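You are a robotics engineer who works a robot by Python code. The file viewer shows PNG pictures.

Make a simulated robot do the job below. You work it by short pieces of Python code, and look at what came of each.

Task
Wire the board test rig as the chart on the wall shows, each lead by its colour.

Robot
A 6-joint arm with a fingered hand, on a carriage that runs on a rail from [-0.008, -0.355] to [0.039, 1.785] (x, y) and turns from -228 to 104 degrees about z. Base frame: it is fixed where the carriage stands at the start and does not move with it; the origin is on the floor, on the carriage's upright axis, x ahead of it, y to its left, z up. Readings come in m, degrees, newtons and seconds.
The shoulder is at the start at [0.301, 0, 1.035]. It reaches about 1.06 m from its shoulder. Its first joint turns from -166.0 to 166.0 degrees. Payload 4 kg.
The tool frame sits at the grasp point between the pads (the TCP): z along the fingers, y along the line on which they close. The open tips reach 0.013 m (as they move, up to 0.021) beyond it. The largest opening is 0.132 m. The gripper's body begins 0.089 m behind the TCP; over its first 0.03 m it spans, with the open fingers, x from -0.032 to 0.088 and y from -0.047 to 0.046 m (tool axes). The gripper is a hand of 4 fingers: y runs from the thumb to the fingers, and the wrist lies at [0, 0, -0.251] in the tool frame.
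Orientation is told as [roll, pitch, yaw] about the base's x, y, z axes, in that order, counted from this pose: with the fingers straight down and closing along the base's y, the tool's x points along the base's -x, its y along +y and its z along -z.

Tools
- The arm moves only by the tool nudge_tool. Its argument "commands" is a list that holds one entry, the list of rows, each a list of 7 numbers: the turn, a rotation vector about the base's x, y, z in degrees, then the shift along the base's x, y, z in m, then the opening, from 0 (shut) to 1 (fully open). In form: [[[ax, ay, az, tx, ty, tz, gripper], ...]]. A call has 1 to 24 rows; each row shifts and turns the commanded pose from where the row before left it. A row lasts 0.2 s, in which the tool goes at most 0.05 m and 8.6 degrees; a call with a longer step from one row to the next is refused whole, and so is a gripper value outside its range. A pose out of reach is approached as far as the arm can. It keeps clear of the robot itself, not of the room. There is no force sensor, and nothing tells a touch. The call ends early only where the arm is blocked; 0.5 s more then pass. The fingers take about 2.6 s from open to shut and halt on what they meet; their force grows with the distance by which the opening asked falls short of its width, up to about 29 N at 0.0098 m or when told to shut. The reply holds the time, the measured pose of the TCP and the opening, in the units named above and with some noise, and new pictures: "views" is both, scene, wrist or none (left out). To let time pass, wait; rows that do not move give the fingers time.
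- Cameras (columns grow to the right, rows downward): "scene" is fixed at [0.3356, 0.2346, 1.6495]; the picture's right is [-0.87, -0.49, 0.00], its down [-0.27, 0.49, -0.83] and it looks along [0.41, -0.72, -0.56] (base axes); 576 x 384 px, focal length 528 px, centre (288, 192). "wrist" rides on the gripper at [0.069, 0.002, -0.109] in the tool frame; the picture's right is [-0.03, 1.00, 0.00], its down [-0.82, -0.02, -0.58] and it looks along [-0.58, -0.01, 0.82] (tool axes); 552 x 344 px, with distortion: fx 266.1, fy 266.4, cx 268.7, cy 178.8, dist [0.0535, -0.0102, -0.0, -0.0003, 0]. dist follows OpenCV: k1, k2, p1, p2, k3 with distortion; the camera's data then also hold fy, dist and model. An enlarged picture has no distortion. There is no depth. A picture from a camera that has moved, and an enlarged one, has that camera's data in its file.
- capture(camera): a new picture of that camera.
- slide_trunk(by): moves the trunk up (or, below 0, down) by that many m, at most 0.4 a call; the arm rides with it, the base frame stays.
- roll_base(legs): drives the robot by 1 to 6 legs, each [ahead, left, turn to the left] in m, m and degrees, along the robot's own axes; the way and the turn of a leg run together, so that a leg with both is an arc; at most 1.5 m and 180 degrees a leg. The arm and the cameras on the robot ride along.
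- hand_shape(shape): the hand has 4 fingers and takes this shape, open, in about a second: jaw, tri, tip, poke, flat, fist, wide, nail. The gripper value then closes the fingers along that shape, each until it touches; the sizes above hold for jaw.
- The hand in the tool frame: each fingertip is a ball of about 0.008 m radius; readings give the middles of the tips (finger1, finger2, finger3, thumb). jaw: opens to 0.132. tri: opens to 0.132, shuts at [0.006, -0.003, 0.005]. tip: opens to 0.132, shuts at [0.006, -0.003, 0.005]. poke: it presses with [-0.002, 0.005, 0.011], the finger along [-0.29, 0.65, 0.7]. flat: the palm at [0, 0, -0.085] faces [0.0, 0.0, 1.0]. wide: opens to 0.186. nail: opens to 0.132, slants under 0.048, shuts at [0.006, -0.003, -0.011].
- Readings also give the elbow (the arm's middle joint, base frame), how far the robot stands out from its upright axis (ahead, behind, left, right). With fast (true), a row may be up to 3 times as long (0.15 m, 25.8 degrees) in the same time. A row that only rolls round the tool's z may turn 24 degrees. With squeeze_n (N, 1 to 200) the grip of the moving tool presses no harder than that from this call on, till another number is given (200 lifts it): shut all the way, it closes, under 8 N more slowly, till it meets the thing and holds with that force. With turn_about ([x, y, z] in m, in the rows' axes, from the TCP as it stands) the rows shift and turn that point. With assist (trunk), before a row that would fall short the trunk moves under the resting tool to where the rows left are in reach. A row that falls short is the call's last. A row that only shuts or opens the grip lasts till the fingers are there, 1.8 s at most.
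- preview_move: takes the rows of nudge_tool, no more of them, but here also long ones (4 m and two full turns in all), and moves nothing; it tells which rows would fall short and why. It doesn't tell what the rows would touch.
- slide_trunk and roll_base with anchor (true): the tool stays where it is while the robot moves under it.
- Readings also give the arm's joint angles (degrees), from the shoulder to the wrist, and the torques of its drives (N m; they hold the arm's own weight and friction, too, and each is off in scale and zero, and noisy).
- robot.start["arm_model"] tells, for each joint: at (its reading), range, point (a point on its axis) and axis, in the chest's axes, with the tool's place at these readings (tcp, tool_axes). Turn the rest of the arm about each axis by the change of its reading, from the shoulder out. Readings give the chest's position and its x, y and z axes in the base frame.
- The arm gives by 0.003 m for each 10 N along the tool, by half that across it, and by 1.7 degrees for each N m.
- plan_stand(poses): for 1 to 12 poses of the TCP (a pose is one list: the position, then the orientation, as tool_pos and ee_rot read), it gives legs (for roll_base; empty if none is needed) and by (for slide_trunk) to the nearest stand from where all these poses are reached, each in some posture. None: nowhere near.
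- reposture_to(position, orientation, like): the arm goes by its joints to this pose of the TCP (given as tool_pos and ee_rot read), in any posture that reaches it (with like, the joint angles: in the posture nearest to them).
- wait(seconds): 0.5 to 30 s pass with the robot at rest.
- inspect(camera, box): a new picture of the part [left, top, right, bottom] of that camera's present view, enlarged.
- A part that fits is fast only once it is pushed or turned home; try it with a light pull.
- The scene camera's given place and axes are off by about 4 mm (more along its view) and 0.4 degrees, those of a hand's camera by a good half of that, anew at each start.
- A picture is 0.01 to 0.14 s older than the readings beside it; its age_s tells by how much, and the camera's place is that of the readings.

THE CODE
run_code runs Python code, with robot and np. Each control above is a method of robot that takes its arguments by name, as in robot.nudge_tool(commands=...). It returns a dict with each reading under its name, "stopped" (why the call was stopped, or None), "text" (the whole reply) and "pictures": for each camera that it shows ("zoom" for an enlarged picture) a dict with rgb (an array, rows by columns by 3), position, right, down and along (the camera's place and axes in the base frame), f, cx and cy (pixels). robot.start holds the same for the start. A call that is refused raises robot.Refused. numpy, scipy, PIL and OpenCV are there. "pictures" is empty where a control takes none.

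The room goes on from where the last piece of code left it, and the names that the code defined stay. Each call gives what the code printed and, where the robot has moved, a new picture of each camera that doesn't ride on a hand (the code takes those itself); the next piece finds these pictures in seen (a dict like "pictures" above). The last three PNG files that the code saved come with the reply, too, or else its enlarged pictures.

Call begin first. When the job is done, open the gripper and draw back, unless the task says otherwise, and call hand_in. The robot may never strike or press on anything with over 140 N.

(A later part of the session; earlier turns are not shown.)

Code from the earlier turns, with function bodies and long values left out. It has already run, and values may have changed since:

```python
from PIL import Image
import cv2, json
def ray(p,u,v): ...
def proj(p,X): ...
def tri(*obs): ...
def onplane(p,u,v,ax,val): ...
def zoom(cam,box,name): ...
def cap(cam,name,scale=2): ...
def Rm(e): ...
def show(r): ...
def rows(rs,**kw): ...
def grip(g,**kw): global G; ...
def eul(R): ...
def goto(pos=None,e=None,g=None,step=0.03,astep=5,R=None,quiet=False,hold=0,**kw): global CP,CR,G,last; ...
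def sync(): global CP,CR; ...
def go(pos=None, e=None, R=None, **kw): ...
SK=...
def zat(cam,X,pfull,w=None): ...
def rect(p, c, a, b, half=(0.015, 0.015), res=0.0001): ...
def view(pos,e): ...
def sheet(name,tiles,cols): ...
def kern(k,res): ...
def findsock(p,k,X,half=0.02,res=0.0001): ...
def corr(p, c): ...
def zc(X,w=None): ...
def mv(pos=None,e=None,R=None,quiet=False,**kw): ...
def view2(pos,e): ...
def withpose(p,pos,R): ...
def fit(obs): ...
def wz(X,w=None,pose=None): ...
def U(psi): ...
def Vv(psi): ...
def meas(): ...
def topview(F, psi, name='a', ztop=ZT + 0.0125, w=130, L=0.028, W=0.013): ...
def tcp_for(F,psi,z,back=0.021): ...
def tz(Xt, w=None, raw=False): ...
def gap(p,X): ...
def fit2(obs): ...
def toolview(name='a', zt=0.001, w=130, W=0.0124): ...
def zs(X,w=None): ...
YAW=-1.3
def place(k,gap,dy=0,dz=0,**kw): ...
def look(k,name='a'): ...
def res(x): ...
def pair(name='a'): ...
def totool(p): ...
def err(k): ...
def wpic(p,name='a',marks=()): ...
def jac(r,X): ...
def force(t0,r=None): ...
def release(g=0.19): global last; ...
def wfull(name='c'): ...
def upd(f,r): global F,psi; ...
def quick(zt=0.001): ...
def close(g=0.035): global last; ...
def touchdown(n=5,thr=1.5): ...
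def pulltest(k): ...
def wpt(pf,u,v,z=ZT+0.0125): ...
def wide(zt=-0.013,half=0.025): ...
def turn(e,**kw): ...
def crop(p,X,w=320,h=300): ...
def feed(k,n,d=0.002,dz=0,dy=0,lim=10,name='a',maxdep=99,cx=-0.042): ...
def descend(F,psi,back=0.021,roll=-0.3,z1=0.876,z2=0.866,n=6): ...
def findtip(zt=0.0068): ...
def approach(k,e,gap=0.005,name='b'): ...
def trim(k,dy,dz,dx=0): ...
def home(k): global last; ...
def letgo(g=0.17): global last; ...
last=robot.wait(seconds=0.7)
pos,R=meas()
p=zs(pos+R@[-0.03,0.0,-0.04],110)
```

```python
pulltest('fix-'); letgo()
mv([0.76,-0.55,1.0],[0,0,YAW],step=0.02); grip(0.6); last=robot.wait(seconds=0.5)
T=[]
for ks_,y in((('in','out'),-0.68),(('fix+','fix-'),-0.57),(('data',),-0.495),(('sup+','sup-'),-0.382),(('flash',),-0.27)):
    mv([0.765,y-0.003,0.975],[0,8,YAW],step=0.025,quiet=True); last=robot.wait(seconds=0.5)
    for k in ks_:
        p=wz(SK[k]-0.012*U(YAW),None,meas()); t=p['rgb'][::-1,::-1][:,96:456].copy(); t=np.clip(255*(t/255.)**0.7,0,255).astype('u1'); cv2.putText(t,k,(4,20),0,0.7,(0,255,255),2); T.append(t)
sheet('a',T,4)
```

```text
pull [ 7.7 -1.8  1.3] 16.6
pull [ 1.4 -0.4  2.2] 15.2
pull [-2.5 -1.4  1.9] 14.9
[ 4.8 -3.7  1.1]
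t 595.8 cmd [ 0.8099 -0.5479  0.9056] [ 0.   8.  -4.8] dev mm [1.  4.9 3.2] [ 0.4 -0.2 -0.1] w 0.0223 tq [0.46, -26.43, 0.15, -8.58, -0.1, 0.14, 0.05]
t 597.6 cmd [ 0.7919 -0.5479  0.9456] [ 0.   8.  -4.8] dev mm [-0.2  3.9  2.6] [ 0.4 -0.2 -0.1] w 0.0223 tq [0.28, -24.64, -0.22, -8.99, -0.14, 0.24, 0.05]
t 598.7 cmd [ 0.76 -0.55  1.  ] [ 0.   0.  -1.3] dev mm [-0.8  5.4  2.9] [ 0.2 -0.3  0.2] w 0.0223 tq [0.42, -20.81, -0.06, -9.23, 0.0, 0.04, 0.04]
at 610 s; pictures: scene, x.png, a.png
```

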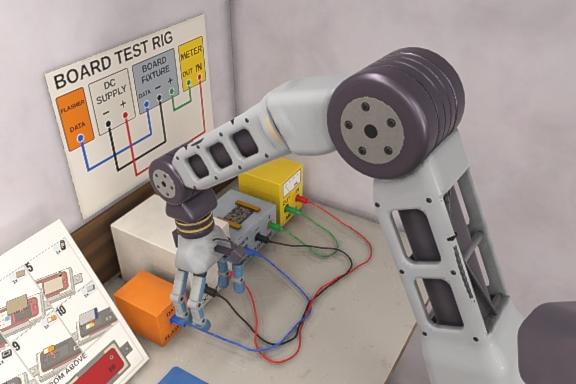

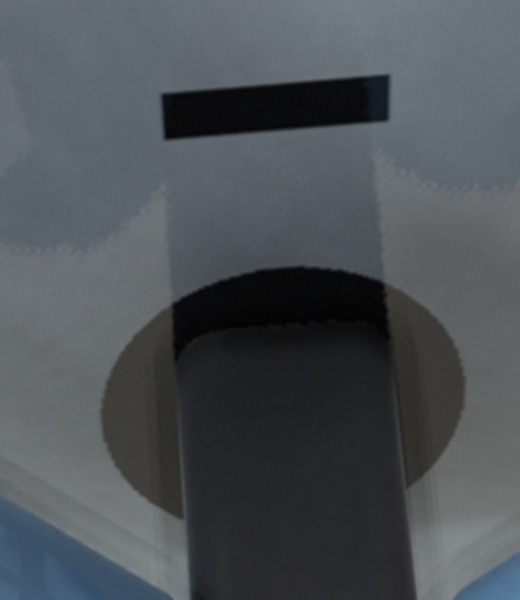

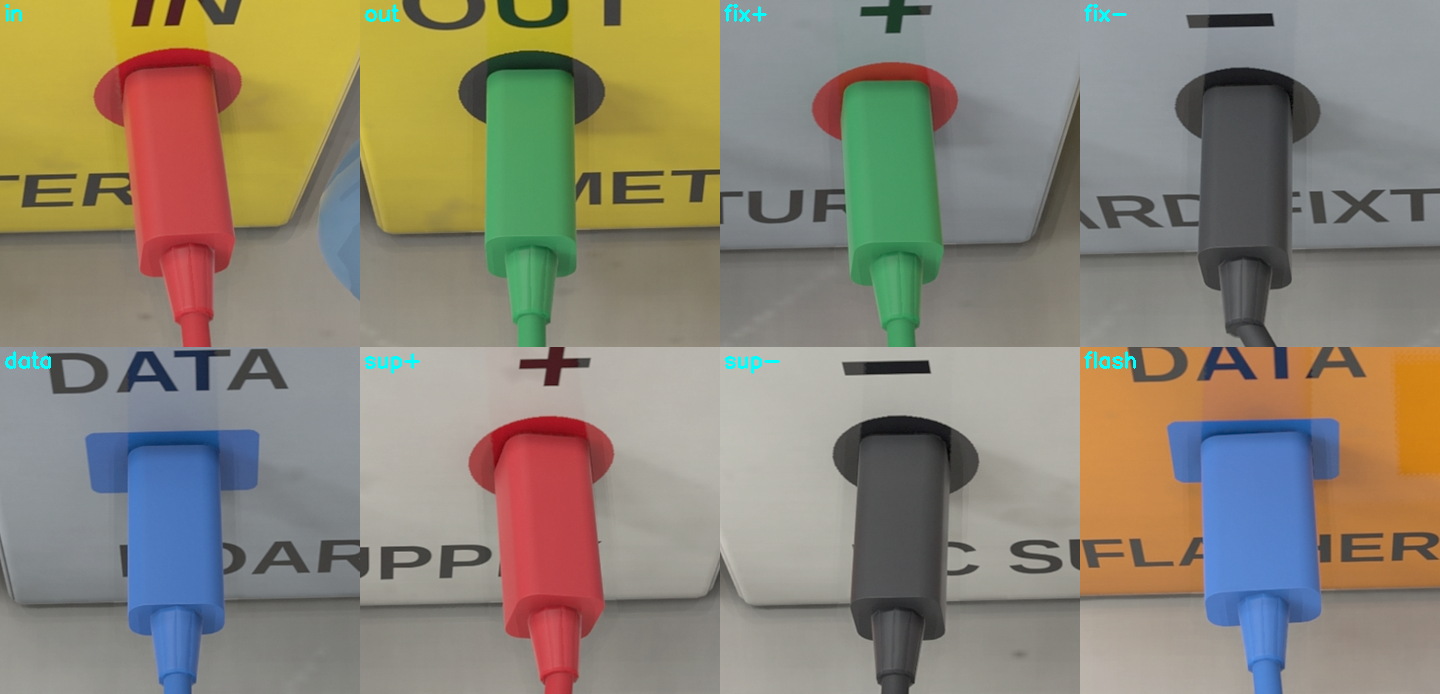

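```python
mv([0.70,-0.35,1.08],[0,0,YAW],g=1.0,step=0.025); mv([0.58,-0.52,1.15],[0,-10,YAW],step=0.03); last=robot.wait(seconds=5); print(last['grip_width'])
p=robot.inspect(camera='scene',box=[105,140,400,384])['pictures']['zoom']; Image.fromarray(p['rgb']).resize((1152,768),Image.BICUBIC).save('a.png')
p=robot.inspect(camera='scene',box=[40,10,220,190])['pictures']['zoom']; Image.fromarray(p['rgb']).resize((1152,768),Image.BICUBIC).save('b.png'); wfull('c')
```

```text
t 612.1 cmd [ 0.7  -0.35  1.08] [ 0.   0.  -1.3] dev mm [0.5 4.7 1. ] [ 0.1 -0.2  0. ] w 0.1322 tq [0.49, -12.26, -0.03, -9.32, -0.16, 0.01, 0.07]
t 614.1 cmd [ 0.58 -0.52  1.15] [  0.  -10.   -1.3] dev mm [-0.4  3.7  1. ] [ 0.2 -0.3  0. ] w 0.1322 tq [-0.09, -9.95, 0.0, -9.46, 0.02, -0.17, 0.11]
0.1322
at 619 s; pictures: scene, a.png, b.png, c.png
```

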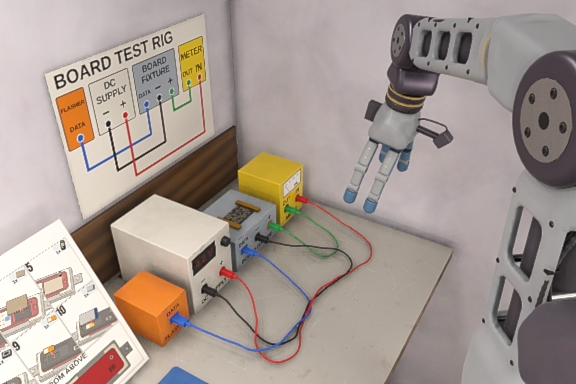

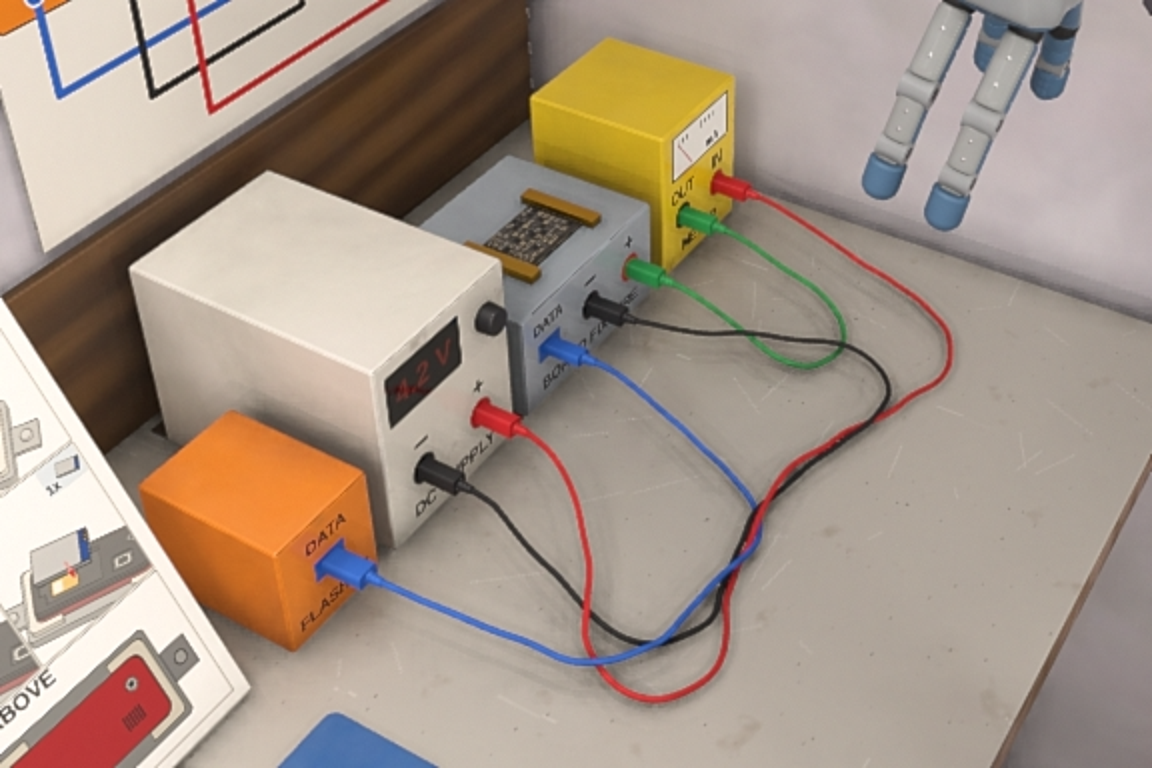

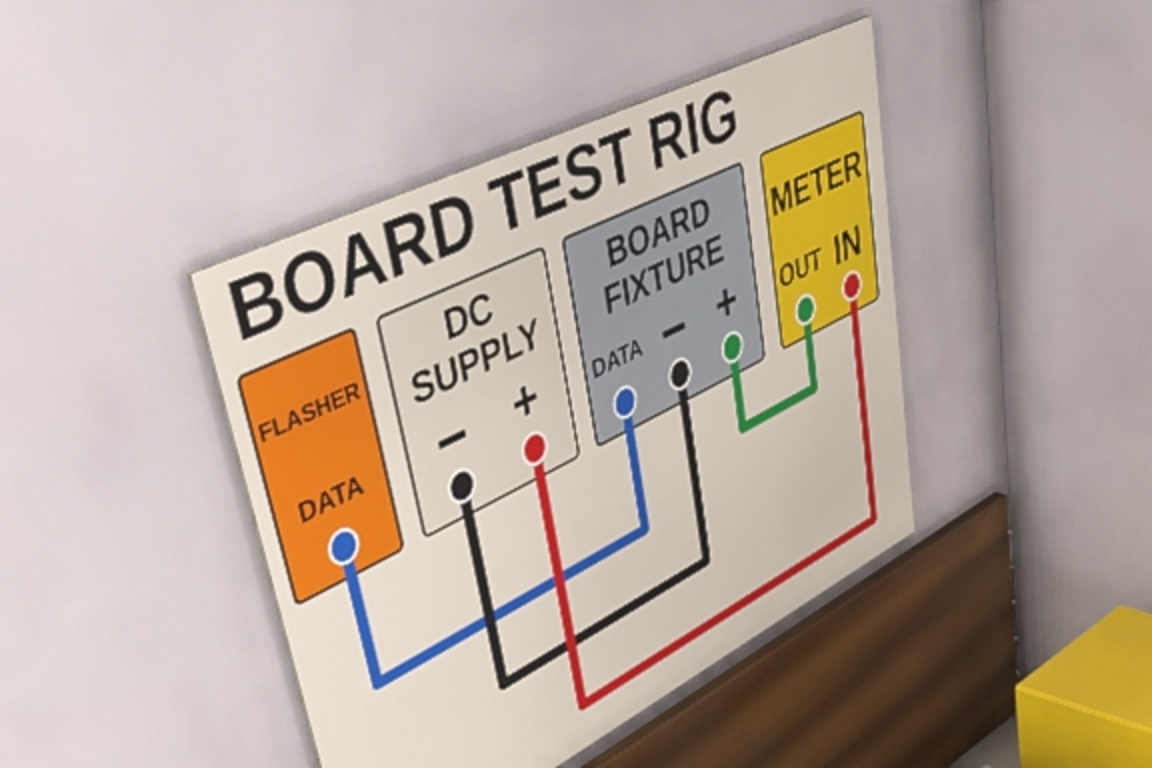

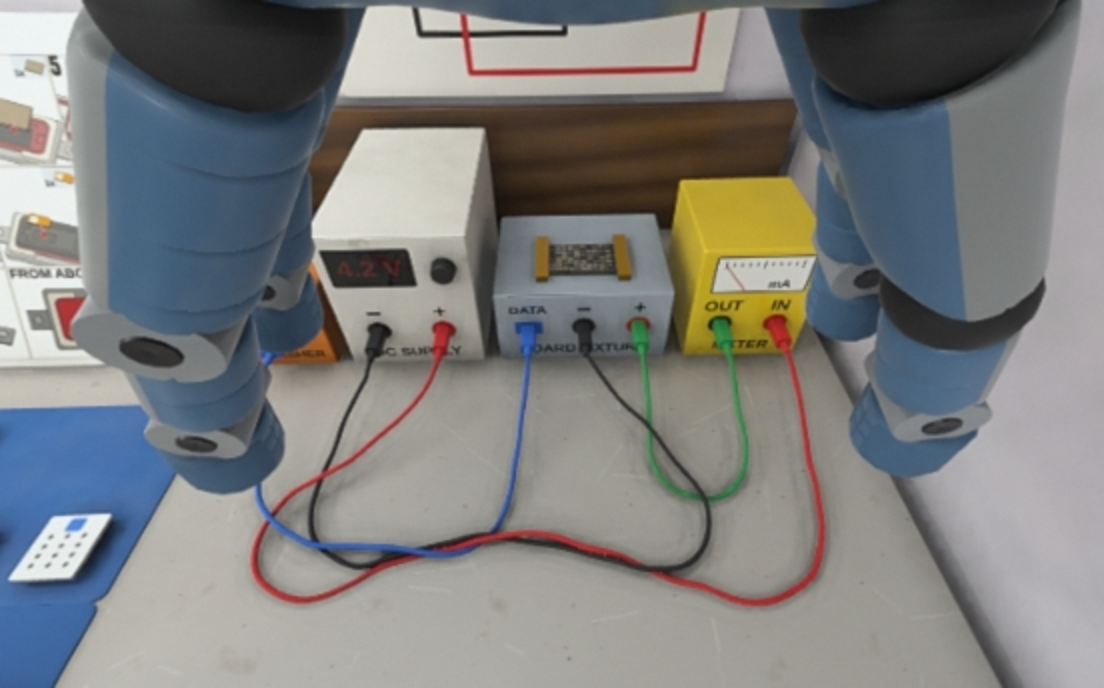

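Request:
hand_in()

```text
Handed in.
```

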